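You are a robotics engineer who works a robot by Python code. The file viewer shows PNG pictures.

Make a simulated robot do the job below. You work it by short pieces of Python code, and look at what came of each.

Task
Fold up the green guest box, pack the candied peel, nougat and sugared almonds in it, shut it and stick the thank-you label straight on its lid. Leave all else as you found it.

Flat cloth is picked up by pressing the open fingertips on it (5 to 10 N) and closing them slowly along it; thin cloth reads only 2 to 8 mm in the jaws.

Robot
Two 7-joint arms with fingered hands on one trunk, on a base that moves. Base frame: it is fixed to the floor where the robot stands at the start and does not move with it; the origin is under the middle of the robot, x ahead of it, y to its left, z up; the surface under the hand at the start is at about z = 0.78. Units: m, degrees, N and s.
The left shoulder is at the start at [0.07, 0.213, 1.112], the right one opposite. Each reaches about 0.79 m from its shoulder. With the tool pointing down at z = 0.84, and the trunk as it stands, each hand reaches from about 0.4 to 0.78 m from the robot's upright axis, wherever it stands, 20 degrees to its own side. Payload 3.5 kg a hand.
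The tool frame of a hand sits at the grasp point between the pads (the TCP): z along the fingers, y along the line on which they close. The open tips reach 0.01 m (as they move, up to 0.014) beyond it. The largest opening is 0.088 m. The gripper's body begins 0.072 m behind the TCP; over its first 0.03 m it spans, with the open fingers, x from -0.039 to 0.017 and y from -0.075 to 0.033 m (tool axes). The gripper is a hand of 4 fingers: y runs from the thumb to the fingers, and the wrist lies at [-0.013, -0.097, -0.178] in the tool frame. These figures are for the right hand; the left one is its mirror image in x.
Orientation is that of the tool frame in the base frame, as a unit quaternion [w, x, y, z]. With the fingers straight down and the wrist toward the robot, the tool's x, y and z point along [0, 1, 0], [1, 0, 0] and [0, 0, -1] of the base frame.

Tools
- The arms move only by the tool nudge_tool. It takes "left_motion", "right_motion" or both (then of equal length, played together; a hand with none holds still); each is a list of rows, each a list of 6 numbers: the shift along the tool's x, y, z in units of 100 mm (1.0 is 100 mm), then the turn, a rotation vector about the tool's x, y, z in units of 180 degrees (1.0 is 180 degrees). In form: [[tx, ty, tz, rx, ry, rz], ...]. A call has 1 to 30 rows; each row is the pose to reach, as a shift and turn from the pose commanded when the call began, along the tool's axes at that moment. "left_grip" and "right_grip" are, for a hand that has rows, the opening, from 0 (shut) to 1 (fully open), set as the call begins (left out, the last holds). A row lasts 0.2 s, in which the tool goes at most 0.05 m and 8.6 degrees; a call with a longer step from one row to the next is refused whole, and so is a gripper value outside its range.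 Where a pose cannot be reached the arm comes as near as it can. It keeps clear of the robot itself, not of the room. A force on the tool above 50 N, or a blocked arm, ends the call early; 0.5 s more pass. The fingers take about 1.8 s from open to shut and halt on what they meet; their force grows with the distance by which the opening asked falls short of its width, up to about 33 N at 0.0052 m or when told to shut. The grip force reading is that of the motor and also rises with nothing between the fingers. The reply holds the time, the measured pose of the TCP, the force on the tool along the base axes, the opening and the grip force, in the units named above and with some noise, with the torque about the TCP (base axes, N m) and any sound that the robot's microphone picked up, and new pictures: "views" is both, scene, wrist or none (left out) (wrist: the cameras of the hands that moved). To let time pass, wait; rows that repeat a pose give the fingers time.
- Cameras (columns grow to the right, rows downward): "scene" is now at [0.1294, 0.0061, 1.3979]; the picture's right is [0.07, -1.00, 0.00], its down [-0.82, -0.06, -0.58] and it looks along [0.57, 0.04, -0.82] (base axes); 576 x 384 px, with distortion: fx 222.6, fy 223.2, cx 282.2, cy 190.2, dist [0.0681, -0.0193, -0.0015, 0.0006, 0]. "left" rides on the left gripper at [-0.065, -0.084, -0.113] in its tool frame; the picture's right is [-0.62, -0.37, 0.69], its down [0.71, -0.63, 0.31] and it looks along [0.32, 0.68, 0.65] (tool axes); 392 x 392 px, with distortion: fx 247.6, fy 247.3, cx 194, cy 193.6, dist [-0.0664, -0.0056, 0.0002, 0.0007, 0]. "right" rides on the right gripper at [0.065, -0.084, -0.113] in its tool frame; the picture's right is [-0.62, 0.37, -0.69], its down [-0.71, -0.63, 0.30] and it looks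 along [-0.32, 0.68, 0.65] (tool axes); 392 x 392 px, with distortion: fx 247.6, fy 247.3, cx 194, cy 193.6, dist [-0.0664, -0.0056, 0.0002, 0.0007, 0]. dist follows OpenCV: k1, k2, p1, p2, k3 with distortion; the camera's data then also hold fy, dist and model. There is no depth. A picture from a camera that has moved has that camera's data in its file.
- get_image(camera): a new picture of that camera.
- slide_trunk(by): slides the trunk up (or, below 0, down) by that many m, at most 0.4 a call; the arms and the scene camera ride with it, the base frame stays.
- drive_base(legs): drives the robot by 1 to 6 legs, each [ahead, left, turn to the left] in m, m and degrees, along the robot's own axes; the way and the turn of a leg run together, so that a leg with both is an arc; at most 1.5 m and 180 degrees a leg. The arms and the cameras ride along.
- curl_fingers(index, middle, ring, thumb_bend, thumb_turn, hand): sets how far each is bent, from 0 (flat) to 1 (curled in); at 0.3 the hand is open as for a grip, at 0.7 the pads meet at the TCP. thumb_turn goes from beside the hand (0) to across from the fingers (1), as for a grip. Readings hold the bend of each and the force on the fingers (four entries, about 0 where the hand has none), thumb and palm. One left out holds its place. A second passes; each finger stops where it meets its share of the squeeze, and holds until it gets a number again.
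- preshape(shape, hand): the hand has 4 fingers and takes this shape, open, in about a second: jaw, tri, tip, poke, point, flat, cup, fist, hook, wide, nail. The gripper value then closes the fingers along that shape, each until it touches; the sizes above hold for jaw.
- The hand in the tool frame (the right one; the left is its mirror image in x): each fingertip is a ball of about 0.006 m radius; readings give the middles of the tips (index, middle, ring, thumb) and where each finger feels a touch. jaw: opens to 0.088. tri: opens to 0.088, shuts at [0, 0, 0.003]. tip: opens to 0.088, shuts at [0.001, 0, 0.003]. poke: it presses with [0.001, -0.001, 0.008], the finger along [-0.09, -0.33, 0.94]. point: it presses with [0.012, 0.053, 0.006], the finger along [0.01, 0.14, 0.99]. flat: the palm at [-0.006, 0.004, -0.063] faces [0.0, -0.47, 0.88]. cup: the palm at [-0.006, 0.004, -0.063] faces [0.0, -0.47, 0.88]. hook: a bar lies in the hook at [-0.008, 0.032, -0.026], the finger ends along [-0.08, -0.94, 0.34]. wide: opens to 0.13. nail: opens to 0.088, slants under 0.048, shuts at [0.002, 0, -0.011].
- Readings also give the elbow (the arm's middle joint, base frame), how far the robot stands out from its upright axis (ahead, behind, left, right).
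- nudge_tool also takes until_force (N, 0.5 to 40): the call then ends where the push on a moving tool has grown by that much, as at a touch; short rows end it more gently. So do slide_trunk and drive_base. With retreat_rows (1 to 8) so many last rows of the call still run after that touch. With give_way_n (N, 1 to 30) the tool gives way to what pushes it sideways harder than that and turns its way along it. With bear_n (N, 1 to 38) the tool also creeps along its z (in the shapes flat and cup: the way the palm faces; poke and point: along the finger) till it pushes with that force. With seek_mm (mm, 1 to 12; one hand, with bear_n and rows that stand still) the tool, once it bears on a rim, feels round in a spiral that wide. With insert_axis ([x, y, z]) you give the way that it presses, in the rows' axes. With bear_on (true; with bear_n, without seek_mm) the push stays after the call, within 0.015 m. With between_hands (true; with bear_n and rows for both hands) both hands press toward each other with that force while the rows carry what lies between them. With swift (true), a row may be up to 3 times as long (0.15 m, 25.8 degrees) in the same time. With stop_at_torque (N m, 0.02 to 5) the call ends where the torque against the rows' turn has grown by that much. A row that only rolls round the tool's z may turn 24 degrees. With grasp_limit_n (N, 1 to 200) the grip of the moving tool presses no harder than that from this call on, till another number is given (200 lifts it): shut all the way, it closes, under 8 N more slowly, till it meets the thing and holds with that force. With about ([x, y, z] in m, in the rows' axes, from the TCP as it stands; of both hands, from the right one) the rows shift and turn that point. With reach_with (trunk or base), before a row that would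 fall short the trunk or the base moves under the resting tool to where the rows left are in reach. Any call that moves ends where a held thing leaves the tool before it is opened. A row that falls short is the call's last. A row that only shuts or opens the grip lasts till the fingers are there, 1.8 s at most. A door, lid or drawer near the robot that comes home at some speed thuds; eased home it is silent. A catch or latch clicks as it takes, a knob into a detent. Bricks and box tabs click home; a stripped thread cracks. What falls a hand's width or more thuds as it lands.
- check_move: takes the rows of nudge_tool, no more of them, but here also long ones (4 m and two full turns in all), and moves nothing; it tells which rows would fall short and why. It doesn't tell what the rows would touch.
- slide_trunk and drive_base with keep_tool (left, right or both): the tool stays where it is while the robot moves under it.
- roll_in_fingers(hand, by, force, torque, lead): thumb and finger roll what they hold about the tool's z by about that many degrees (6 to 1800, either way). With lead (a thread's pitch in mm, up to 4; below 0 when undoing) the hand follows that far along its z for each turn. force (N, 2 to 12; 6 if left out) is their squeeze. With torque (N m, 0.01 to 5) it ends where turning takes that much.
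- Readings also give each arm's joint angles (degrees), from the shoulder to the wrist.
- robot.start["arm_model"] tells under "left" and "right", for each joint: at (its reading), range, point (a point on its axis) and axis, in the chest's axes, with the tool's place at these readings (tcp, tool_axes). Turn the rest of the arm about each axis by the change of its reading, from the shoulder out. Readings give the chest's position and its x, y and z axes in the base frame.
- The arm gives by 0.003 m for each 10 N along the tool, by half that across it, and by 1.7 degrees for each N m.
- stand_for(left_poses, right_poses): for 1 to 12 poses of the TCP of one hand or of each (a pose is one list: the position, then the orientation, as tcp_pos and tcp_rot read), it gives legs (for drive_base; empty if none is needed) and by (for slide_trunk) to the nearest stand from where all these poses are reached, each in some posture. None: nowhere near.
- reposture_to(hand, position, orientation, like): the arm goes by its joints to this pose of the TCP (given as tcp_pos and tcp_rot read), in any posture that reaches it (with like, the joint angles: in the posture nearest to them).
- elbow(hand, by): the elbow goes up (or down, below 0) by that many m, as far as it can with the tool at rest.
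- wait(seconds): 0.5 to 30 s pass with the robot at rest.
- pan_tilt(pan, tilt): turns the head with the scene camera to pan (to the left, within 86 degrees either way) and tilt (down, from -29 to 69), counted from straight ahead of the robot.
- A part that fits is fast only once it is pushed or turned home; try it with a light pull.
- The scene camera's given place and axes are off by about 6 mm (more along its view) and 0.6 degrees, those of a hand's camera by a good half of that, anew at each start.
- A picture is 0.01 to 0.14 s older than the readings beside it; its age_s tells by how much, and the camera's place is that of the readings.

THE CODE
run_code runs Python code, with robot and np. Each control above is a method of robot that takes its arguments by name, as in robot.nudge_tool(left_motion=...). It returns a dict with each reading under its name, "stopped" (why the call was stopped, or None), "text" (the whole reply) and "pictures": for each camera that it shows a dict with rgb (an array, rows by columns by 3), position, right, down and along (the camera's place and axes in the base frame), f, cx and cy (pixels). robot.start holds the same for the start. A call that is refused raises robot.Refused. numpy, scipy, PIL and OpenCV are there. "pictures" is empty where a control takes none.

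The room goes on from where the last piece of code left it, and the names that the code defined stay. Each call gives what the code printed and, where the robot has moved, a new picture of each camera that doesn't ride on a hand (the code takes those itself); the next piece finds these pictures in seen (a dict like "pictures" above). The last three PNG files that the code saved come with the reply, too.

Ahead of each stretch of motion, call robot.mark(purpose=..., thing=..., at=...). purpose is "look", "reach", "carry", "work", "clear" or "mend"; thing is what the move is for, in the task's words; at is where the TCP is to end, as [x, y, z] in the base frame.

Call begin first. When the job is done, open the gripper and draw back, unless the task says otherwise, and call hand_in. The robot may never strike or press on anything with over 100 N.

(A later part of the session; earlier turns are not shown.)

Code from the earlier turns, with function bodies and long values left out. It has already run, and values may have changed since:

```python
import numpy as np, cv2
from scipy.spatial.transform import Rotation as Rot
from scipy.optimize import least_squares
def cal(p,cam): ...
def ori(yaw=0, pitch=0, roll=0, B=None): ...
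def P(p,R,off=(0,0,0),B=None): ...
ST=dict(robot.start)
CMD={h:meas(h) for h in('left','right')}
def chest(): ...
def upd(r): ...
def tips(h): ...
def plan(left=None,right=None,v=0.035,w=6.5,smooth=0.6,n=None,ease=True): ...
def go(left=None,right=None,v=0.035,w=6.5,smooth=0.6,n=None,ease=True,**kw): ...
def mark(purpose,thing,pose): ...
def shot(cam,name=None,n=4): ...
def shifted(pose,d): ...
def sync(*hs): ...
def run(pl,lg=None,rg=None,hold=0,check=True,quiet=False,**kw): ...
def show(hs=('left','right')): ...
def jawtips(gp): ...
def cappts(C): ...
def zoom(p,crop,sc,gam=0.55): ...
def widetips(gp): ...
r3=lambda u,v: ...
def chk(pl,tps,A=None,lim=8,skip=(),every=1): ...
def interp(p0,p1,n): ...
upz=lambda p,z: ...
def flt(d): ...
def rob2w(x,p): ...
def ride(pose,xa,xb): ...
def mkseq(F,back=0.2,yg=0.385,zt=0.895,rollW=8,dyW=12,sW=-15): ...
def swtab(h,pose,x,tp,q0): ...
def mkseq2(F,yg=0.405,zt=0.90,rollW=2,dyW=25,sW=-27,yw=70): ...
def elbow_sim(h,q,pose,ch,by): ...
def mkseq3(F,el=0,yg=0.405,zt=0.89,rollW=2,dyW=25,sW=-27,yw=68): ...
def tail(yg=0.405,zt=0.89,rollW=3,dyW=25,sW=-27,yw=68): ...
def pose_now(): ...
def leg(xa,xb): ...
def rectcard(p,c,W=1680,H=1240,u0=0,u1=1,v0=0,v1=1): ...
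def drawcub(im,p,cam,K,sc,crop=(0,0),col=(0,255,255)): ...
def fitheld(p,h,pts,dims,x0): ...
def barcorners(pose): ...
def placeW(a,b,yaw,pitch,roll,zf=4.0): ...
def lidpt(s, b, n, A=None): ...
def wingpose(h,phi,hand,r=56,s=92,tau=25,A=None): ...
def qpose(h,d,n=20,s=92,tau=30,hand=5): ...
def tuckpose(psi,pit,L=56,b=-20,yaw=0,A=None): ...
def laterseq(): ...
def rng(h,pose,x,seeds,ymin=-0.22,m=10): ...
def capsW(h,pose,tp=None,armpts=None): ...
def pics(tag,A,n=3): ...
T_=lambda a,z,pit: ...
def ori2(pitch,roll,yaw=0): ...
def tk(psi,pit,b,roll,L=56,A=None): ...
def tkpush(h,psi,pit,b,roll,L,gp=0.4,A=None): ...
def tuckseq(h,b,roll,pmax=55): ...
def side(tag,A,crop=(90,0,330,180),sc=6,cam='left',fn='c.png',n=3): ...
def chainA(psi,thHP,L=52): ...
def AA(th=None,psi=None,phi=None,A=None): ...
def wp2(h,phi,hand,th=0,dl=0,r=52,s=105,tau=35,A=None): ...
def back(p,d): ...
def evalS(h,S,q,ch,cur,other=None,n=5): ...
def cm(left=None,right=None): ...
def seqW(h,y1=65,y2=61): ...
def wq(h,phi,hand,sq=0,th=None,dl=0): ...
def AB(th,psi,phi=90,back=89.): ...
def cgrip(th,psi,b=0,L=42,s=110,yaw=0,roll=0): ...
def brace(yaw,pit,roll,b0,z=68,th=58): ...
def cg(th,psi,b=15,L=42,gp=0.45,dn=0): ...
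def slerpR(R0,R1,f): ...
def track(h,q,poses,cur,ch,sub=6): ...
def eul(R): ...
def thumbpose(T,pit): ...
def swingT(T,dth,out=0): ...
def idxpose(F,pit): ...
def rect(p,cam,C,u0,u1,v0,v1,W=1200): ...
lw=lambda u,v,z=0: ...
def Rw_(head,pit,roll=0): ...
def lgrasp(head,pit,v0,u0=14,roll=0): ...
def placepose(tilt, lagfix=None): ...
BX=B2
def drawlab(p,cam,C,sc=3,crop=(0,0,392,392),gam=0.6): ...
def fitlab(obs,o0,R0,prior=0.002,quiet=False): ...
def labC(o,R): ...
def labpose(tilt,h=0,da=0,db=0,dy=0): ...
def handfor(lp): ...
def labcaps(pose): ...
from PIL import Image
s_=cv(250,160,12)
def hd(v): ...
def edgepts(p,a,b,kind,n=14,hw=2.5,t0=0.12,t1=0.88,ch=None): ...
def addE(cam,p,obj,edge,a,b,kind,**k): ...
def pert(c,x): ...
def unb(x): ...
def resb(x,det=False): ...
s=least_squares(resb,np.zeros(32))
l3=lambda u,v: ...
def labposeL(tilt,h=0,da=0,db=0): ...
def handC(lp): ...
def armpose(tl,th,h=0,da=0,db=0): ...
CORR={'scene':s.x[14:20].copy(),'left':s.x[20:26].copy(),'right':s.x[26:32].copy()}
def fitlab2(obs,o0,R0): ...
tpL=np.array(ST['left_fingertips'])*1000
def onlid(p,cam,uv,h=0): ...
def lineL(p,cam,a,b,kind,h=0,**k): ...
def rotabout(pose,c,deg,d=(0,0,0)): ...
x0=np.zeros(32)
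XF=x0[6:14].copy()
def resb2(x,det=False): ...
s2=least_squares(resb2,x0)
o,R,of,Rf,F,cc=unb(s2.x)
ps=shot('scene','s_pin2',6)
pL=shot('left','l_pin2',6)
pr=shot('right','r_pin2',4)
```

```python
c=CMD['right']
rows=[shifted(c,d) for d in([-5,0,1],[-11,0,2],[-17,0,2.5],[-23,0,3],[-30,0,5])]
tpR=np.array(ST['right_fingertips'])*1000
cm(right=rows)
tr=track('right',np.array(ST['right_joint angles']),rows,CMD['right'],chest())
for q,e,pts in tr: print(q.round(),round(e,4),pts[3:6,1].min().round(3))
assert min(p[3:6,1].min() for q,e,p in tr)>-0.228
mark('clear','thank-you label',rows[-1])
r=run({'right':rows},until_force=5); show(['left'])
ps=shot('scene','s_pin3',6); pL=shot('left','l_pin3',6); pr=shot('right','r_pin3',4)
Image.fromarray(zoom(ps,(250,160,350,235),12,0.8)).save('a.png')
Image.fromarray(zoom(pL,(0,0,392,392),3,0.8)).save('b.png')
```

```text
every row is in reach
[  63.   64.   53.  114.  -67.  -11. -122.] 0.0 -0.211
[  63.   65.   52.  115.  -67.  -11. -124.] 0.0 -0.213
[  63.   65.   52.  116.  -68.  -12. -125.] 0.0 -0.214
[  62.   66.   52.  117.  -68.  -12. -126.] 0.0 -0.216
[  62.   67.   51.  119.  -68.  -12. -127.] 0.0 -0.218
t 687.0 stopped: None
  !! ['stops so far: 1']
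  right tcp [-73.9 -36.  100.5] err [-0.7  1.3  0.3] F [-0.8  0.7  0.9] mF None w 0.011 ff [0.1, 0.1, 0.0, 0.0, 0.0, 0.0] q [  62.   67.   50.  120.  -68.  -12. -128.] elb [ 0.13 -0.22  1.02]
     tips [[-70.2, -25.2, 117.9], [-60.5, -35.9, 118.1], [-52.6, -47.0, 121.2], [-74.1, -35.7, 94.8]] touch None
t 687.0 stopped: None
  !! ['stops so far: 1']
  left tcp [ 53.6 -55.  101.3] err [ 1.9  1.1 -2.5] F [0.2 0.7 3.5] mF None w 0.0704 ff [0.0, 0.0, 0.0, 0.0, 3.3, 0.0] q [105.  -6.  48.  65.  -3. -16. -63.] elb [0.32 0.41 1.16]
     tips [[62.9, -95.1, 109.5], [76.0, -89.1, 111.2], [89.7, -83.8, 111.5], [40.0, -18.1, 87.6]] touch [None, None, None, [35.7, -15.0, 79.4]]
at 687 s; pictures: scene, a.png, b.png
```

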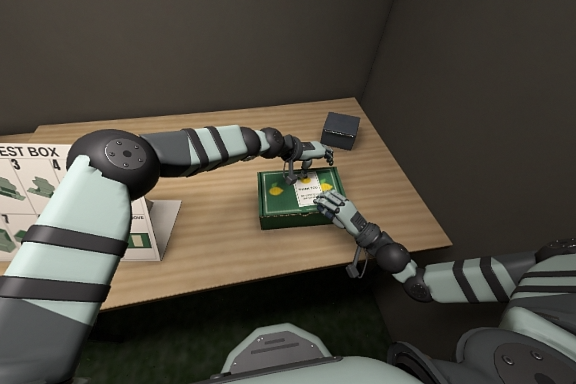

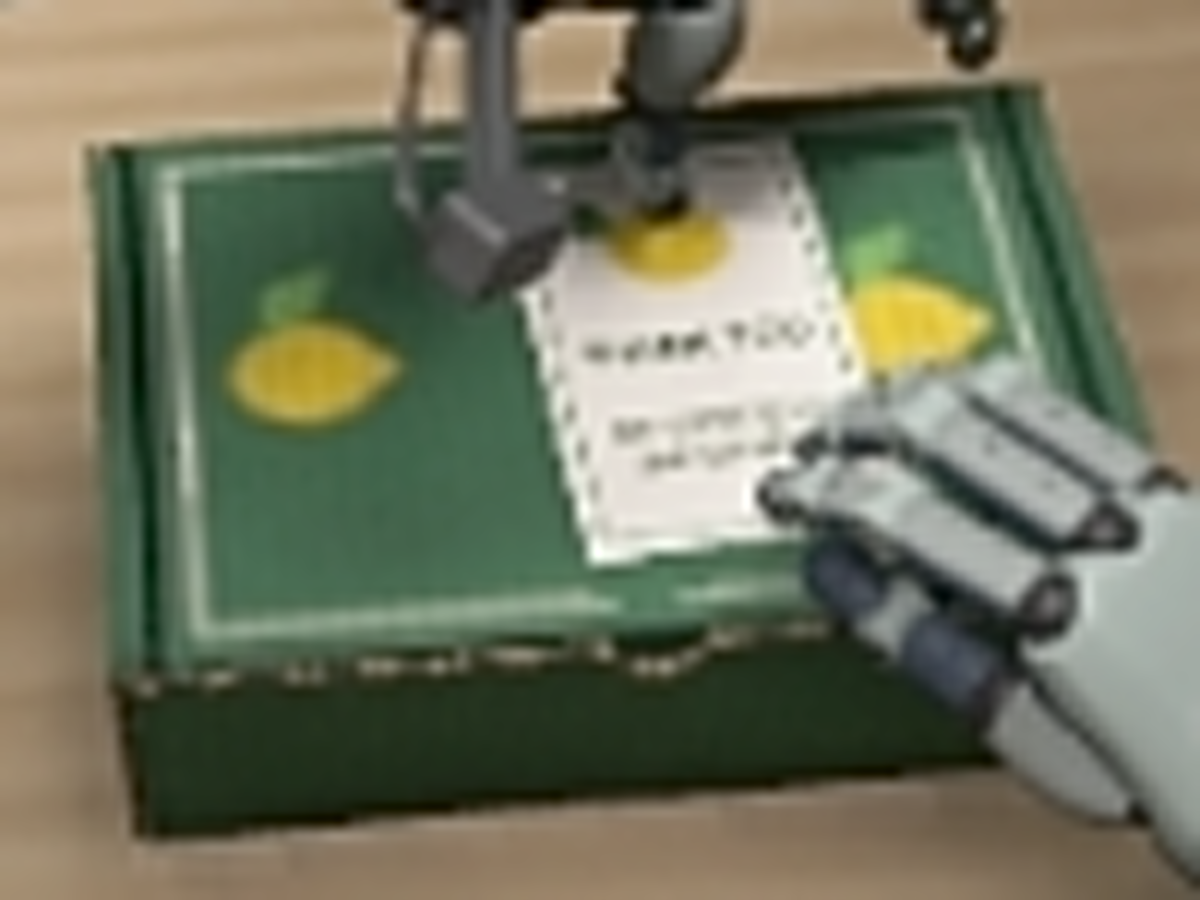

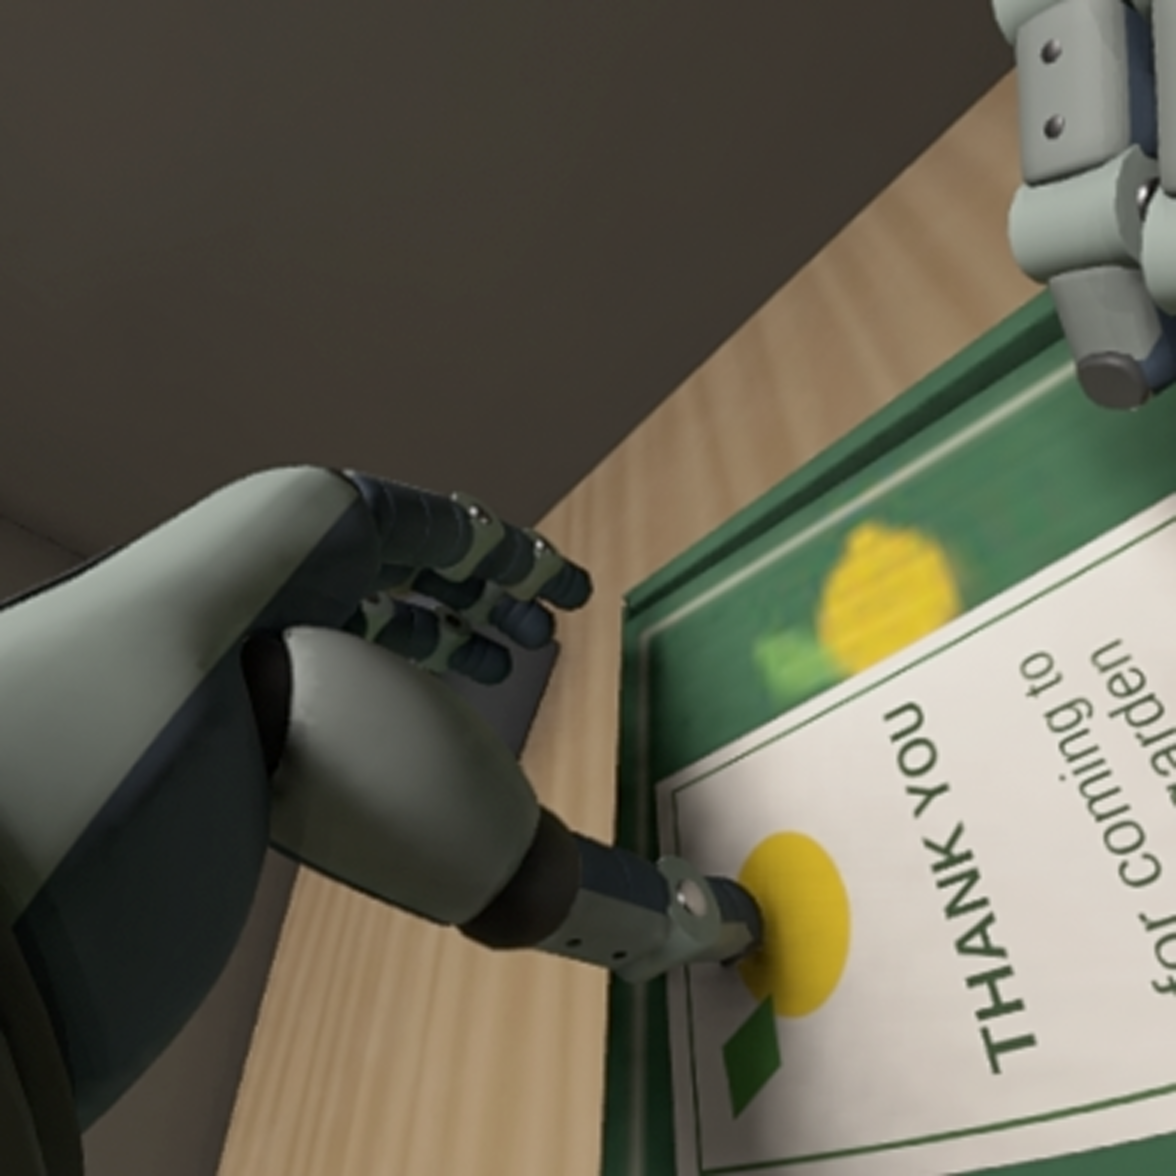

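```python
print('frame T',lineL(pL,'left',r3(636,1170),r3(640,990),'ridge',hw=3), lineL(pL,'left',r3(643,840),r3(644,660),'ridge',hw=3))
print('label T',lineL(pL,'left',r3(678,1170),r3(667,975),1,h=.5,hw=2), lineL(pL,'left',r3(660,850),r3(657,790),1,h=.5,hw=2,n=4))
print('frame R',lineL(pL,'left',r3(644,636),r3(1070,368),'ridge',hw=3),'label R',lineL(pL,'left',r3(657,785),r3(1176,500),1,h=.5,hw=2))
print('scene frame L',lineL(ps,'scene',s_(203,635),s_(170,176),'ridge',hw=1.8),'label L',lineL(ps,'scene',s_(592,565),s_(525,300),1,h=.5,hw=1.5))
print('scene frame B',lineL(ps,'scene',s_(206,635),s_(590,604),'ridge',hw=2),'label B',lineL(ps,'scene',s_(800,536),s_(592,565),1,h=.5,hw=1.5,n=6))
print(onlid(ps,'scene',[s_(592,565),s_(790,140)],.5).round(1),onlid(pL,'left',[r3(657,785)],.5).round(1))
```

```text
frame T (array([64.5,  1.5,  0. ]), np.float64(-90.02)) (array([ 64.9, -66.4,   0. ]), np.float64(-88.94))
label T (array([55.8,  1.1,  0.5]), np.float64(-85.67)) (array([ 59.2, -46.5,   0.5]), np.float64(-85.48))
frame R (array([   1.1, -100.8,    0. ]), np.float64(-179.78)) label R (array([ -2.4, -59.8,   0.5]), np.float64(-175.77))
scene frame L (array([ -4.4, 101.6,  -0. ]), np.float64(0.18)) label L (array([-21.1,  14.6,   0.5]), np.float64(4.37))
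scene frame B (array([-66.6,  56.6,  -0. ]), np.float64(-90.09)) label B (array([-55.7, -13.2,   0.5]), np.float64(93.86))
[[-57.7  11.1   0.5]
 [ 61.  -56.5   0.5]] [[ 59.3 -54.7   0.5]]
at 687 s; pictures: none, as the robot has not moved
```

```python
tpR=np.array(ST['right_fingertips'])*1000; THr=tpR[3]; print(tpR, eul(CMD['right'][1]))
Rr=ori(42,54,-2)
Ra=P([-60,-31,97],ori(42,60,-2),THr); Rb=P([-44,-26,90],Rr,THr); Rc=P([-44,-26,81],Rr,THr)
pl=plan(right=[Ra,Rb],v=0.025)
allp={'right':pl['right']+[P([-44,-26,84],Rr,THr),P([-44,-19,84],Rr,THr)]}
cm(right=allp['right'])
chk(allp,{'right':tpR,'left':tpL},lim=12)
for q,e,pts in track('right',np.array(ST['right_joint angles']),allp['right'],CMD['right'],chest()): print(q.round(),round(e,4),pts[3:6,1].min().round(3))
```

```text
[[  4.9  20.1   2.5]
 [ -9.5  19.8   2.6]
 [-23.1  21.6   0. ]
 [  0.6  -5.2   2.2]] [42. -2. 67.]
every row is in reach
0  r e0.000 mg19 y-0.220 | r: front/th2:8 lid/th2:9 lid/th3:10 tuck/th2:10
1  r e0.000 mg21 y-0.223 | r: lid/th2:9 lid/th3:10 front/th2:10 tuck/th2:11
2  r e0.000 mg20 y-0.224 | r: lid/th3:7 lid/th2:7
3  r e0.000 mg20 y-0.224 | r: lid/th3:4 lid/th2:5
4  r e0.000 mg21 y-0.222 | r: lid/th3:-2 lid/th2:-1 lid/th1:7 front/th1:9
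5  r e0.000 mg21 y-0.219 | r: lid/th3:-2 lid/th2:-1 lid/th1:7 front/th1:9
[  65.   68.   50.  121.  -65.  -10. -127.] 0.0 -0.22
[  69.   69.   50.  123.  -58.   -5. -126.] 0.0 -0.223
[  73.   70.   51.  123.  -52.   -0. -125.] 0.0001 -0.224
[  75.   69.   51.  123.  -48.    2. -123.] 0.0 -0.224
[  74.   69.   51.  122.  -49.    2. -123.] 0.0 -0.222
[  74.   67.   51.  123.  -50.    3. -124.] 0.0 -0.22
at 687 s; pictures: scene
```

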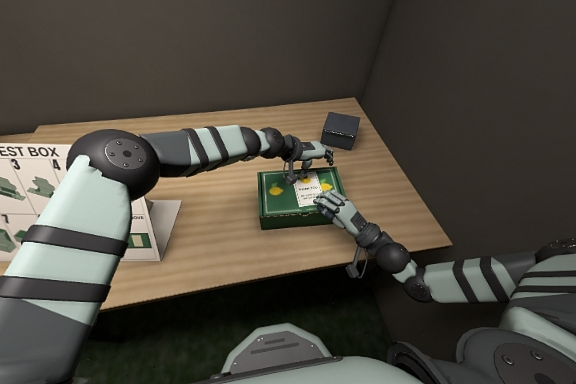

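```python
Rr=ori(39,54,-2)
Ra=P([-60,-31,97],ori(40.5,60,-2),THr); Rb=P([-44,-26,90],Rr,THr); Rc=P([-44,-26,81],Rr,THr)
mark('mend','thank-you label',P([-44,-26,84],Rr,THr))
sync('left')
r=run({'left':[CMD['left']]*2},bear_n=2,bear_on=True)
r=go(right=[Ra,Rb],v=0.025)
e=(BX.b(tips('right'))*1000)[3]-[-44,-26,90]; print(e)
rows=interp(CMD['right'],shifted(CMD['right'],[0,0,-8.5-e[2]]),4)
r=run({'right':rows},until_force=1.8); show(['left'])
ps=shot('scene','s_pin4',6); pL=shot('left','l_pin4',6)
Image.fromarray(zoom(ps,(250,160,350,235),12,0.8)).save('a.png')
Image.fromarray(zoom(pL,(0,0,392,392),3,0.8)).save('b.png')
```

```text
t 687.9 stopped: None
  !! ['stops so far: 1']
  left tcp [ 53.8 -54.7 101.1] err [0. 0. 0.] F [-0.6 -0.8  1.5] mF [-0.31  0.14  3.09] w 0.0685 ff [0.0, 0.1, 0.0, 0.0, 1.9, 0.1] q [105.  -6.  48.  65.  -3. -16. -63.] elb [0.32 0.41 1.16]
     tips [[63.1, -94.8, 109.3], [76.2, -88.8, 111.0], [89.9, -83.5, 111.3], [40.2, -17.8, 87.4]] touch [None, None, None, [36.3, -15.5, 80.0]]
t 689.1 stopped: None
  !! ['stops so far: 1']
  right tcp [-43.7 -25.3  96.2] err [-1.   0.3  0.7] F [0.1 0.3 0.6] mF None w 0.011 ff [0.1, 0.0, 0.0, 0.1, 0.0, 0.1] q [  73.   69.   51.  126.  -52.    6. -127.] elb [ 0.13 -0.22  1.05]
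     tips [[-36.4, -12.3, 110.8], [-27.4, -23.6, 111.0], [-19.8, -34.8, 114.6], [-45.0, -25.7, 90.7]] touch None
[-0.98612894  0.25153624  0.68078671]
t 690.7 stopped: stopped in row 4 (right hand): the force on the tool changed by as much as was asked; the commanded pose now lies on the row's line, as far along as the tool got
  !! ['stops so far: 1', "stopped in row 4 (right hand): the force on the tool changed by as much as was asked; the commanded pose now lies on the row's line, as far along as the tool got"]
  right tcp [-42.7 -25.   88.6] err [0. 0. 0.] F [ 0.8 -0.3  0.7] mF None w 0.0098 ff [0.0, 0.0, 0.0, 0.1, 0.6, 0.1] q [  72.   68.   51.  124.  -53.    5. -127.] elb [ 0.14 -0.22  1.04]
     tips [[-35.4, -12.1, 103.2], [-26.4, -23.3, 103.5], [-18.7, -34.4, 107.0], [-42.8, -25.8, 84.5]] touch [None, None, None, [-46.7, -25.3, 77.7]]
t 690.7 stopped: stopped in row 4 (right hand): the force on the tool changed by as much as was asked; the commanded pose now lies on the row's line, as far along as the tool got
  !! ['stops so far: 1', "stopped in row 4 (right hand): the force on the tool changed by as much as was asked; the commanded pose now lies on the row's line, as far along as the tool got"]
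  left tcp [ 53.1 -54.6 101.4] err [-0.7  0.1  0.3] F [0.5 0.2 2.3] mF None w 0.071 ff [0.0, 0.0, 0.1, 0.1, 2.5, 0.0] q [105.  -6.  48.  65.  -3. -15. -63.] elb [0.32 0.41 1.16]
     tips [[62.3, -94.7, 109.7], [75.4, -88.7, 111.4], [89.1, -83.4, 111.7], [39.8, -17.7, 86.6]] touch [None, None, None, [36.1, -15.1, 78.7]]
at 691 s; pictures: scene, a.png, b.png
```

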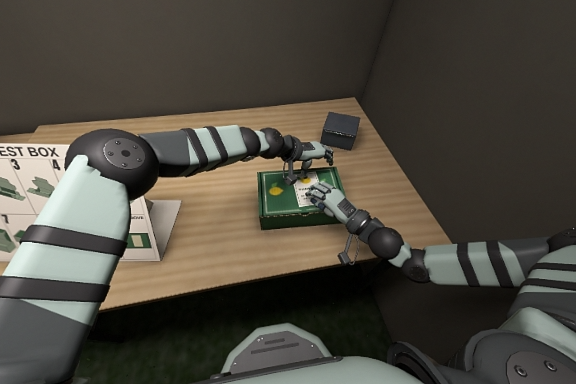

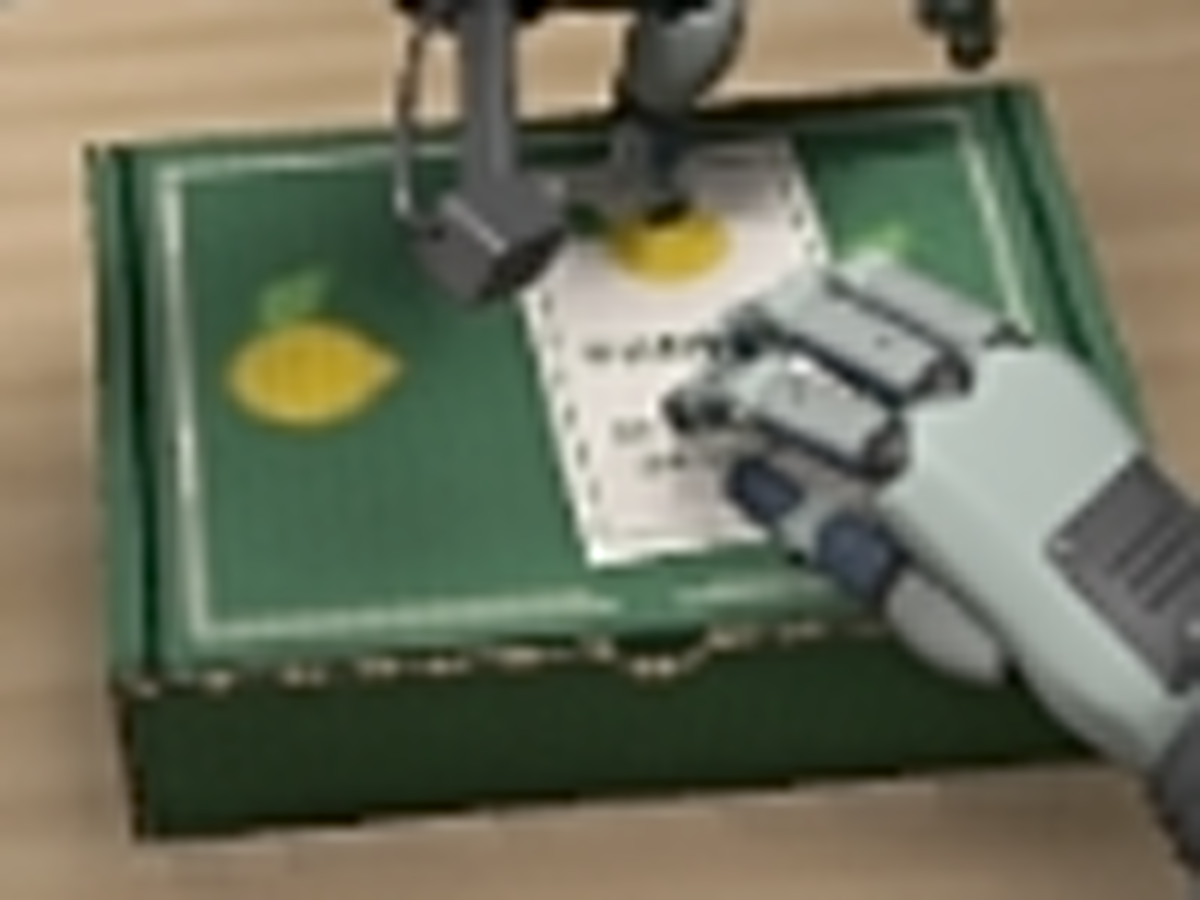

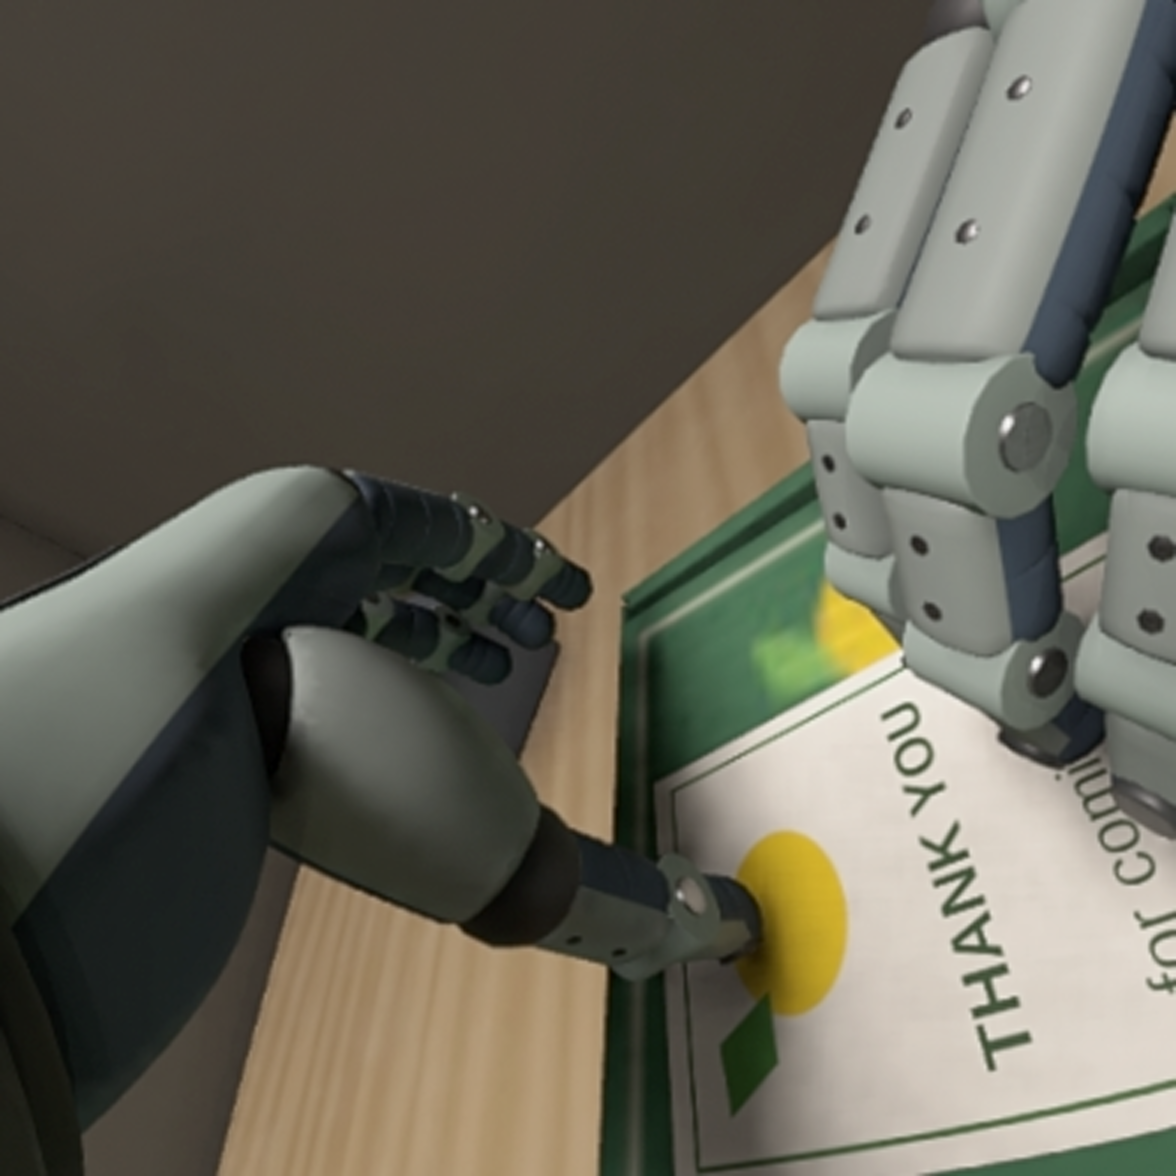

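```python
c=CMD['right']
r=run({'right':[shifted(c,[0,0,-2]),shifted(c,[0,1,-2.2]),shifted(c,[-.2,3.5,-2.2]),shifted(c,[-.4,6,-2.2])]}); show(['left'])
ps=shot('scene','s_pin5',8); pL=shot('left','l_pin5',6)
Image.fromarray(zoom(ps,(250,160,350,235),12,0.8)).save('a.png')
Image.fromarray(zoom(pL,(0,0,392,392),3,0.8)).save('b.png')
```

```text
t 691.7 stopped: None
  !! ['stops so far: 1']
  right tcp [-43.4 -20.2  88.9] err [-0.3 -1.2  2.5] F [ 0.  -0.2  2.5] mF None w 0.0083 ff [0.0, 0.0, 0.0, 0.0, 2.5, 0.0] q [  72.   67.   51.  124.  -54.    6. -127.] elb [ 0.14 -0.22  1.04]
     tips [[-36.0, -7.3, 103.5], [-27.1, -18.6, 103.7], [-19.4, -29.7, 107.2], [-44.8, -21.6, 86.0]] touch [None, None, None, [-46.5, -19.2, 79.2]]
t 691.7 stopped: None
  !! ['stops so far: 1']
  left tcp [ 53.  -56.5 101.6] err [-0.8 -1.8  0.5] F [ 0.  -0.4  3. ] mF None w 0.0711 ff [0.1, 0.0, 0.1, 0.0, 2.4, 0.1] q [105.  -6.  48.  65.  -3. -15. -63.] elb [0.32 0.41 1.16]
     tips [[62.2, -96.6, 109.9], [75.4, -90.6, 111.6], [89.1, -85.3, 111.9], [39.8, -19.6, 86.8]] touch [None, None, None, [35.4, -18.0, 79.7]]
at 692 s; pictures: scene, a.png, b.png
```

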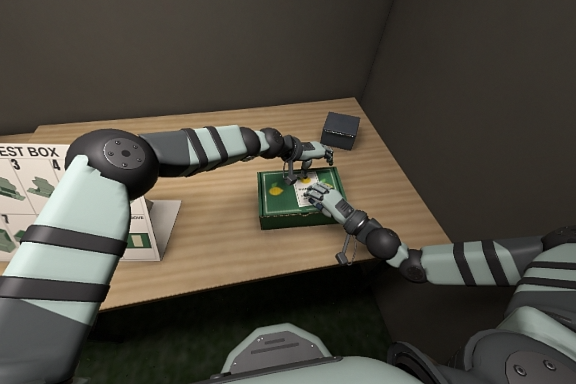

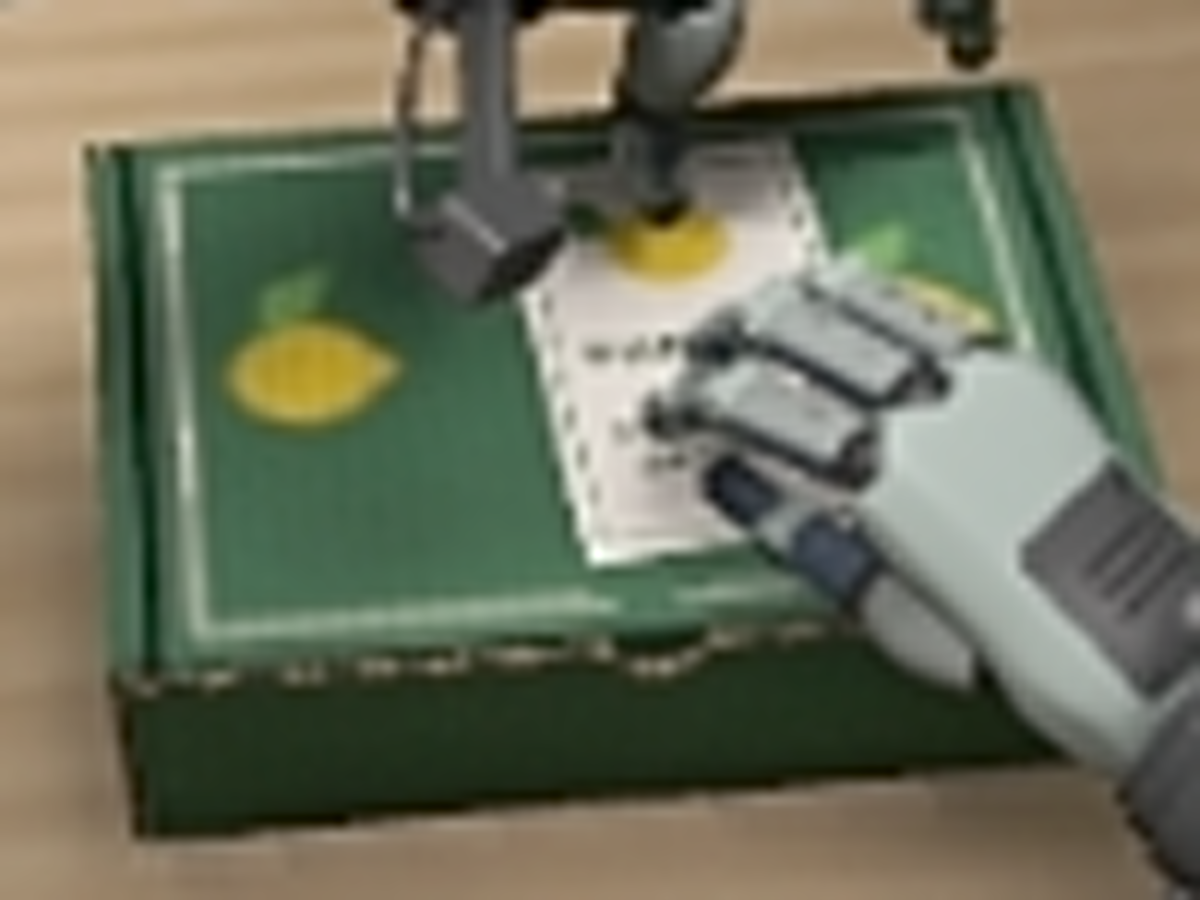

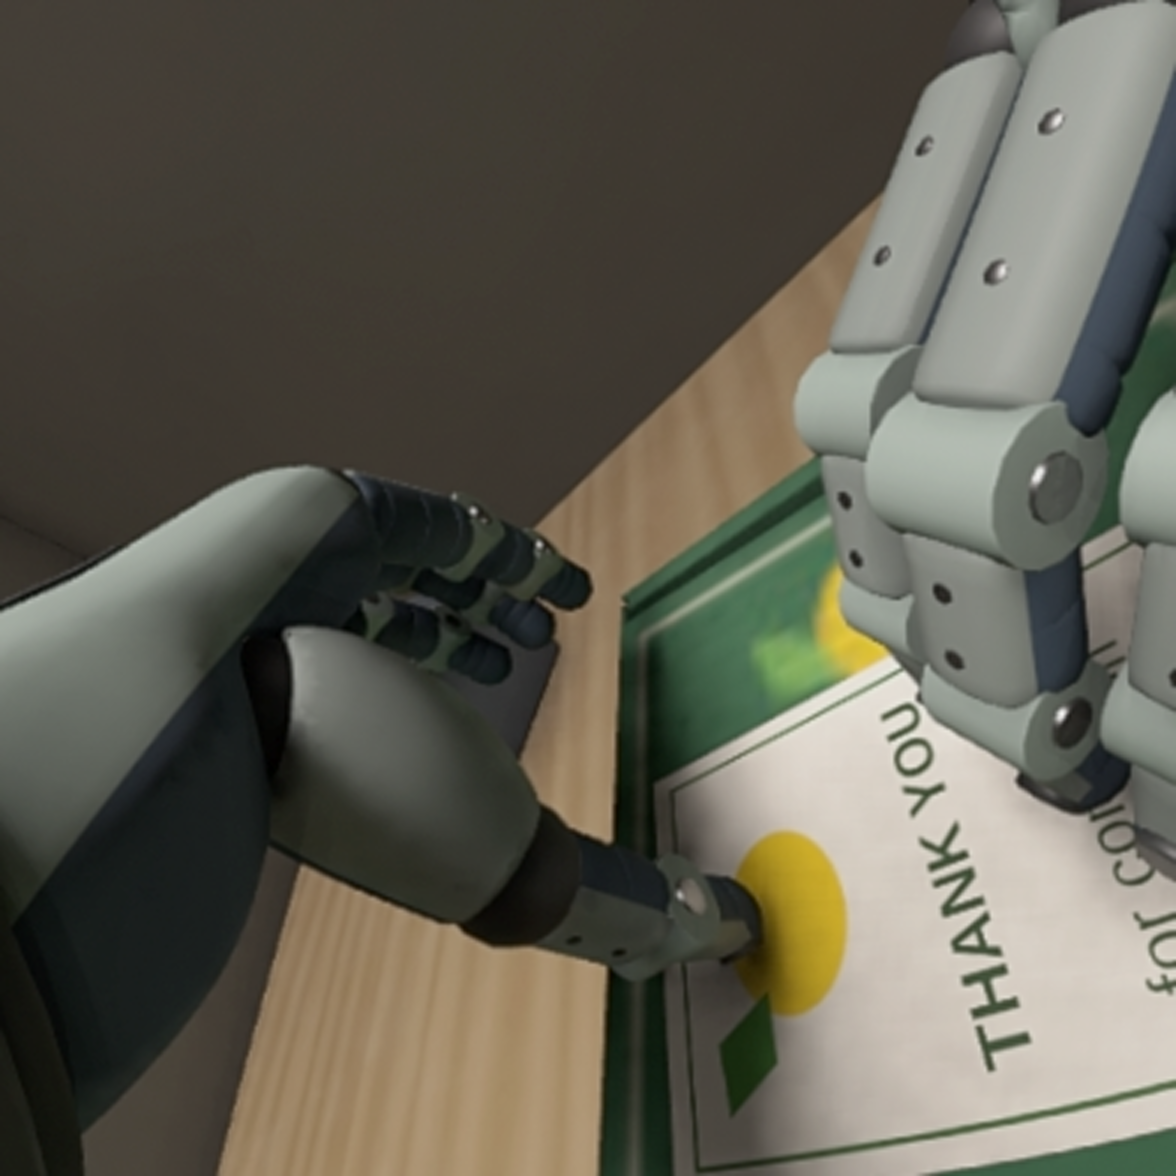

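```python
gR=0.65; tw=widetips(gR); MID=tw[1]
def tpi(i,g0=0.1,g1=gR,rate=0.2/1.8,lag=0): return widetips(min(g1,g0+rate*(i+1-lag)))
print(BX.b(tips('right'))*1000)
for yaw in (25,32,39):
    Rp=ori(yaw,35,0)
    W=[P([-38,-22,135],ori((39+yaw)/2,45,-1),widetips(0.35)[1]),P([-44,-24,128],Rp,MID),P([-41,-24,92],Rp,MID)]
    pl=plan(right=W,v=0.025,w=6)
    tr=track('right',np.array(ST['right_joint angles']),pl['right'],CMD['right'],chest())
    print(yaw,len(pl['right']),tr[-1][0].round(),max(e for q,e,p in tr),min(p[3:6,1].min() for q,e,p in tr).round(3))
    chk(pl,{'right':tpi,'left':tpL},lim=12)
    print((BX.b(pl['right'][-1][0]+tw@Rp.T/1000)*1000).round(1))
```

```text
[[-36.02412918  -7.29008982 103.51885005]
 [-27.05245813 -18.55582043 103.74783146]
 [-19.40139461 -29.70466278 107.22986265]
 [-44.76342084 -21.60381849  86.01279529]]
25 7 [  73.   68.   49.  141.  -52.   38. -134.] 0.008246359214464902 -0.232
0  r e0.000 mg16 y-0.222 | r: lid/th3:-6 lid/th2:-6 tuck/th2:0 tuck/th3:3
1  r e0.000 mg9 y-0.228 | r: lid/th3:-0 tuck/th3:2 front/th3:4 front/th2:6
2  r e0.000 mg3 y-0.232 | r: front/th3:3 tuck/th3:8 lid/th3:8 wall/elbow:25
3  r e0.000 mg0 y-0.232 | r: wall/elbow:25
4  r e0.008 mg0 y-0.230 | r: wall/elbow:27
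5  r e0.000 mg1 y-0.226 | r: 
6  r e0.000 mg3 y-0.223 | r: lid/mid3:6 lid/idx3:6 lid/ring3:8
[[ -47.9  -11.4   92.1]
 [ -41.   -24.    92. ]
 [ -36.8  -36.8   94.4]
 [-117.4  -49.4   36.7]]
32 6 [  80.   75.   49.  138.  -35.   28. -123.] 0.0001173777338467795 -0.24
0  r e0.000 mg15 y-0.224 | r: lid/th3:-6 lid/th2:-3 tuck/th2:1 tuck/th3:4
1  r e0.000 mg8 y-0.234 | r: lid/th3:4 front/th3:5 tuck/th3:5 front/th2:10
2  r e0.000 mg4 y-0.238 | r: front/th3:7 wall/elbow:19 wall/upper:23
3  r e0.000 mg1 y-0.240 | r: wall/elbow:17 wall/upper:21
4  r e0.000 mg4 y-0.237 | r: wall/elbow:20 wall/upper:24
5  r e0.000 mg6 y-0.234 | r: lid/mid3:6 lid/idx3:6 lid/ring3:8 wall/elbow:23
[[ -49.4  -12.4   92.1]
 [ -41.   -24.    92. ]
 [ -35.3  -36.2   94.4]
 [-113.7  -58.5   36.7]]
39 6 [  85.   79.   49.  134.  -24.   17. -118.] 0.000122637893202203 -0.244
0  r e0.000 mg16 y-0.225 | r: lid/th3:-6 lid/th2:-3 tuck/th2:1 tuck/th3:4
1  r e0.000 mg9 y-0.236 | r: lid/th3:4 front/th3:5 tuck/th3:5 front/th2:10
2  r e0.000 mg6 y-0.242 | r: front/th3:5 tuck/th3:11 lid/th3:11 wall/elbow:15
3  r e0.000 mg5 y-0.244 | r: wall/elbow:13 wall/upper:17 wall/fore:23
4  r e0.000 mg7 y-0.241 | r: wall/elbow:16 wall/upper:20 wall/fore:26
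5  r e0.000 mg9 y-0.239 | r: lid/mid3:6 lid/idx3:6 lid/ring3:8 wall/elbow:18
[[ -50.7  -13.5   92.1]
 [ -41.   -24.    92. ]
 [ -33.9  -35.5   94.4]
 [-109.   -67.1   36.7]]
at 692 s; pictures: none, as the robot has not moved
```

```python
sync('left')
tL1=jawtips(1.0)*[-1,1,1]
RB=ori(-30,2.6,-0.5); LC=np.array([-2.5,-22.])
Lb=P([LC[0]-2,LC[1]+1,97],RB); 
print('tips',(BX.b(Lb[0]+tL1@RB.T/1000)*1000).round(1))
Lw=[shifted(CMD['left'],[0,0,14]),P([20,-32,112],ori(-45,8,0)),Lb]
c=CMD['right']
Rw=[shifted(c,[0,-4,16]),P([20,-125,150],ori(30,62,0)),P([100,-165,200],ori(20,62,0))]
pl=plan(left=Lw,right=Rw,v=0.04,w=6.5)
print(len(pl['left'])); cm(pl['left'],pl['right'])
chk(pl,{'right':tpR,'left':tL1},lim=14)
for h in('right','left'):
    for q,e,pts in track(h,np.array(ST[h+'_joint angles']),pl[h],CMD[h],chest()): print(h,q.round(),round(e,4),pts[3:6,1].min().round(3))
```

```text
tips [[ 35.5 -49.8  97.3]
 [ 43.4 -38.3  96.2]
 [ 50.3 -26.   99.1]
 [-47.7   3.9  93.7]]
8
every row is in reach
0  l e0.000 mg17 r e0.000 mg18 y-0.223 | l: lid/th3:9 || r: lid/th3:9 lid/th2:10
1  l e0.000 mg17 r e0.000 mg20 y-0.229 | l: lid/th3:13 || r: wall/elbow:28
2  l e0.000 mg17 r e0.000 mg23 y-0.233 | l:  || r: other ring2/ring3:24 wall/elbow:24 wall/upper:28
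3  l e0.000 mg16 r e0.000 mg26 y-0.235 | l:  || r: wall/elbow:22 wall/upper:26 other idx1/idx3:26
4  l e0.000 mg15 r e0.000 mg30 y-0.236 | l:  || r: wall/elbow:21 wall/upper:25
5  l e0.000 mg14 r e0.000 mg32 y-0.235 | l: lid/th3:14 || r: wall/elbow:22 wall/upper:26
6  l e0.000 mg12 r e0.000 mg36 y-0.233 | l: lid/th3:10 lid/mid3:13 lid/idx3:14 || r: wall/elbow:24 wall/upper:28
7  l e0.000 mg11 r e0.000 mg38 y-0.231 | l: lid/th3:8 lid/mid3:9 lid/idx3:10 lid/ring3:12 || r: wall/elbow:26
right [  74.   69.   51.  125.  -51.    6. -125.] 0.0 -0.223
right [  76.   72.   52.  123.  -51.    4. -122.] 0.0 -0.229
right [  77.   74.   53.  121.  -51.    2. -117.] 0.0 -0.233
right [  78.   76.   54.  117.  -51.    1. -113.] 0.0 -0.235
right [  80.   77.   56.  114.  -51.    2. -109.] 0.0 -0.236
right [  83.   76.   58.  111.  -47.    6. -106.] 0.0001 -0.235
right [  86.   74.   60.  108.  -44.    9. -103.] 0.0001 -0.233
right [  87.   74.   61.  106.  -42.   11. -101.] 0.0 -0.231
left [106.  -6.  48.  66.  -2. -15. -62.] 0.0 0.201
left [110.  -5.  49.  72.   3.  -9. -57.] 0.0001 0.199
left [112.  -5.  50.  77.   9.  -3. -51.] 0.0001 0.195
left [114.  -6.  51.  81.  15.   1. -45.] 0.0001 0.191
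left [116.  -7.  52.  84.  21.   4. -38.] 0.0001 0.185
left [117.  -9.  54.  85.  27.   7. -31.] 0.0001 0.18
left [117. -10.  55.  86.  33.   8. -24.] 0.0 0.173
left [117. -11.  56.  87.  37.   8. -20.] 0.0 0.169
at 692 s; pictures: scene
```

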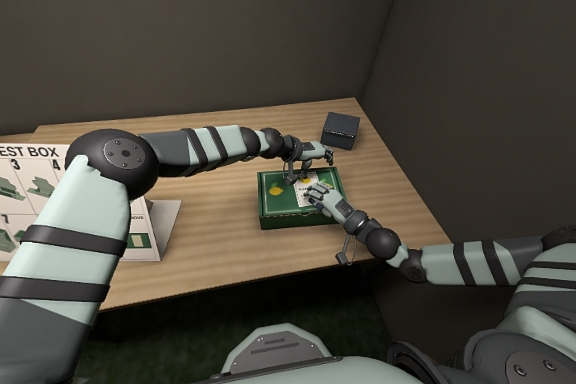

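```python
Rw=[shifted(c,[6,-6,22]),P([35,-105,150],ori(22,62,0)),P([130,-150,195],ori(10,62,0))]
sv=dict(CMD); CMD['left']=shifted(sv['left'],[0,0,5]); CMD['right']=shifted(sv['right'],[0,0,7])
Lw=[shifted(sv['left'],[-3,2,14]),P([20,-32,112],ori(-45,8,0)),Lb]
pl=plan(left=Lw,right=Rw,v=0.042,w=7)
pl={h:[CMD[h]]+pl[h] for h in pl}; CMD.update(sv)
print(len(pl['left'])); cm(pl['left'],pl['right'])
chk(pl,{'right':tpR,'left':tL1},lim=14)
for h in('right',):
    for q,e,pts in track(h,np.array(ST[h+'_joint angles']),pl[h],CMD[h],chest()): print(h,q.round(),round(e,4),pts[3:6,1].min().round(3))
```

```text
9
every row is in reach
0  l e0.000 mg16 r e0.000 mg19 y-0.219 | l: lid/th3:3 || r: lid/th3:2 lid/th2:2 lid/th1:11 front/th1:12
1  l e0.000 mg17 r e0.000 mg18 y-0.224 | l: lid/th3:10 || r: 
2  l e0.000 mg18 r e0.000 mg20 y-0.226 | l: lid/th3:13 || r: other thenar/idx3:19
3  l e0.000 mg17 r e0.000 mg22 y-0.226 | l:  || r: other idx1/mid3:10
4  l e0.000 mg16 r e0.000 mg25 y-0.225 | l:  || r: other idx1/idx3:9
5  l e0.000 mg15 r e0.000 mg27 y-0.223 | l:  || r: 
6  l e0.000 mg14 r e0.000 mg31 y-0.220 | l: lid/th3:14 || r: 
7  l e0.000 mg12 r e0.000 mg35 y-0.216 | l: lid/th3:10 lid/mid3:13 lid/idx3:14 || r: 
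8  l e0.000 mg11 r e0.000 mg37 y-0.213 | l: lid/th3:8 lid/mid3:9 lid/idx3:10 lid/ring3:12 || r: 
right [  73.   67.   51.  125.  -52.    7. -127.] 0.0 -0.219
right [  76.   69.   52.  125.  -49.    7. -124.] 0.0 -0.224
right [  76.   70.   53.  124.  -52.    9. -122.] 0.0 -0.226
right [  76.   71.   55.  121.  -55.   11. -121.] 0.0 -0.226
right [  76.   70.   56.  118.  -58.   14. -119.] 0.0001 -0.225
right [  78.   69.   58.  115.  -56.   18. -116.] 0.0001 -0.223
right [  80.   68.   60.  111.  -53.   22. -112.] 0.0001 -0.22
right [  83.   66.   62.  107.  -49.   25. -108.] 0.0001 -0.216
right [  84.   65.   63.  104.  -47.   27. -106.] 0.0 -0.213
at 692 s; pictures: scene
```

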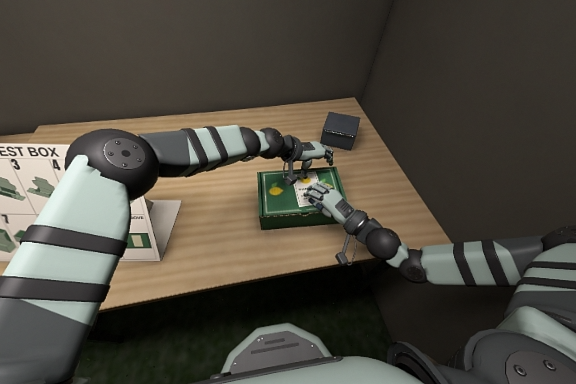

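```python
Rw=[shifted(c,[0,-10,22]),P([5,-130,150],ori(20,62,0)),P([130,-160,195],ori(10,62,0))]
sv=dict(CMD); CMD['left']=shifted(sv['left'],[0,0,5]); CMD['right']=shifted(sv['right'],[0,0,7])
pl=plan(left=Lw,right=Rw,v=0.044,w=7)
pl={h:[CMD[h]]+pl[h] for h in pl}; CMD.update(sv)
print(len(pl['left'])); cm(pl['left'],pl['right'])
chk(pl,{'right':tpR,'left':tL1},lim=14)
tr=track('right',np.array(ST['right_joint angles']),pl['right'],CMD['right'],chest()); print([p[3:6,1].min().round(3) for q,e,p in tr])
```

```text
9
every row is in reach
0  l e0.000 mg16 r e0.000 mg19 y-0.219 | l: lid/th3:3 || r: lid/th3:2 lid/th2:2 lid/th1:11 front/th1:12
1  l e0.000 mg17 r e0.000 mg17 y-0.227 | l: lid/th3:10 || r: 
2  l e0.000 mg18 r e0.000 mg17 y-0.231 | l: lid/th3:13 || r: wall/elbow:26
3  l e0.000 mg17 r e0.000 mg19 y-0.234 | l:  || r: wall/elbow:23 wall/upper:27
4  l e0.000 mg16 r e0.000 mg21 y-0.234 | l:  || r: wall/elbow:23 wall/upper:27
5  l e0.000 mg15 r e0.000 mg25 y-0.232 | l:  || r: wall/elbow:24 wall/upper:28
6  l e0.000 mg14 r e0.000 mg30 y-0.227 | l: lid/th3:14 || r: 
7  l e0.000 mg12 r e0.000 mg35 y-0.220 | l: lid/th3:10 lid/mid3:13 lid/idx3:14 || r: 
8  l e0.000 mg11 r e0.000 mg37 y-0.215 | l: lid/th3:8 lid/mid3:9 lid/idx3:10 lid/ring3:12 || r: 
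[np.float64(-0.219), np.float64(-0.227), np.float64(-0.231), np.float64(-0.234), np.float64(-0.234), np.float64(-0.232), np.float64(-0.227), np.float64(-0.22), np.float64(-0.215)]
at 692 s; pictures: scene
```

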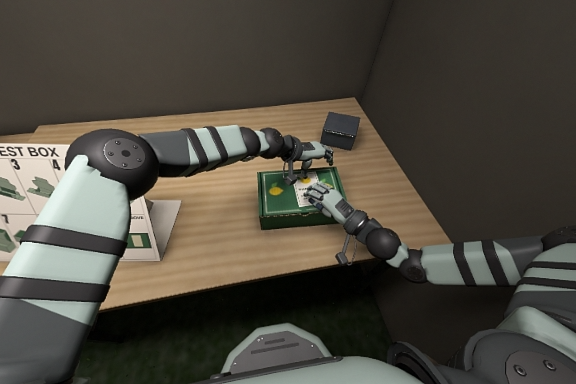

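```python
Rw=[shifted(c,[2,-8,20]),P([18,-122,148],ori(16,64,0)),P([135,-158,195],ori(8,62,0))]
sv=dict(CMD); CMD['left']=shifted(sv['left'],[0,0,5]); CMD['right']=shifted(sv['right'],[0,0,7])
pl=plan(left=Lw,right=Rw,v=0.044,w=7)
pl={h:[CMD[h]]+pl[h] for h in pl}; CMD.update(sv)
chk(pl,{'right':tpR,'left':tL1},lim=14)
tr=track('right',np.array(ST['right_joint angles']),pl['right'],CMD['right'],chest()); ym=min(p[3:6,1].min() for q,e,p in tr); print(ym)
def mut(i):
    X,r_,n=cappts(capsW('right',pl['right'][i],tpR)); X2,r2,n2=cappts(capsW('left',pl['left'][i],tL1)); return ((np.linalg.norm(X[:,None]-X2[None],axis=2)-r_[:,None]-r2[None]).min()*1000)
mm=min(mut(i) for i in range(len(pl['left']))); print(mm)
if ym>-0.231 and mm>17:
    mark('mend','thank-you label',Lb)
    r=run(pl,lg=1.0)
    ps=shot('scene','s_tw0',8); pL=shot('left','l_tw0',6)
    Image.fromarray(zoom(ps,(250,160,350,235),12,0.8)).save('a.png')
    Image.fromarray(zoom(pL,(0,0,392,392),3,0.8)).save('b.png')
```

```text
0  l e0.000 mg16 r e0.000 mg19 y-0.219 | l: lid/th3:3 || r: lid/th3:2 lid/th2:2 lid/th1:11 front/th1:12
1  l e0.000 mg17 r e0.000 mg18 y-0.225 | l: lid/th3:10 || r: 
2  l e0.000 mg18 r e0.000 mg18 y-0.227 | l: lid/th3:13 || r: 
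3  l e0.000 mg17 r e0.000 mg20 y-0.227 | l:  || r: other ring3/ring3:26
4  l e0.000 mg16 r e0.000 mg17 y-0.225 | l:  || r: other ring3/th3:26
5  l e0.000 mg15 r e0.000 mg18 y-0.224 | l:  || r: 
6  l e0.000 mg14 r e0.000 mg25 y-0.221 | l: lid/th3:14 || r: 
7  l e0.000 mg12 r e0.000 mg32 y-0.215 | l: lid/th3:10 lid/mid3:13 lid/idx3:14 || r: 
8  l e0.000 mg11 r e0.000 mg37 y-0.212 | l: lid/th3:8 lid/mid3:9 lid/idx3:10 lid/ring3:12 || r: 
-0.22680190282419574
26.136209148730796
t 694.1 stopped: None
  !! ['stops so far: 1']
  left tcp [ -4.9 -19.5  96.7] err [-0.4  1.5 -0.3] F [-0.6  0.3 -0.5] mF None w 0.087 ff [0.1, 0.0, 0.1, 0.0, 0.0, 0.0] q [119. -12.  55.  88.  36.   8. -18.] elb [0.29 0.38 1.22]
     tips [[34.3, -47.3, 96.6], [42.5, -36.5, 96.5], [51.0, -24.6, 97.5], [-47.9, 5.5, 93.5]] touch None
  right tcp [ 136.8 -158.5  194.6] err [ 1.8 -0.5 -0.4] F [ 0.7 -0.3 -0.6] mF None w 0.0106 ff [0.0, 0.0, 0.0, 0.1, 0.0, 0.0] q [  84.   64.   63.  104.  -47.   29. -107.] elb [ 0.16 -0.21  1.07]
     tips [[147.7, -152.0, 211.1], [149.6, -166.2, 210.9], [150.1, -179.9, 213.7], [136.2, -157.7, 189.6]] touch None
at 694 s; pictures: scene, a.png, b.png
```

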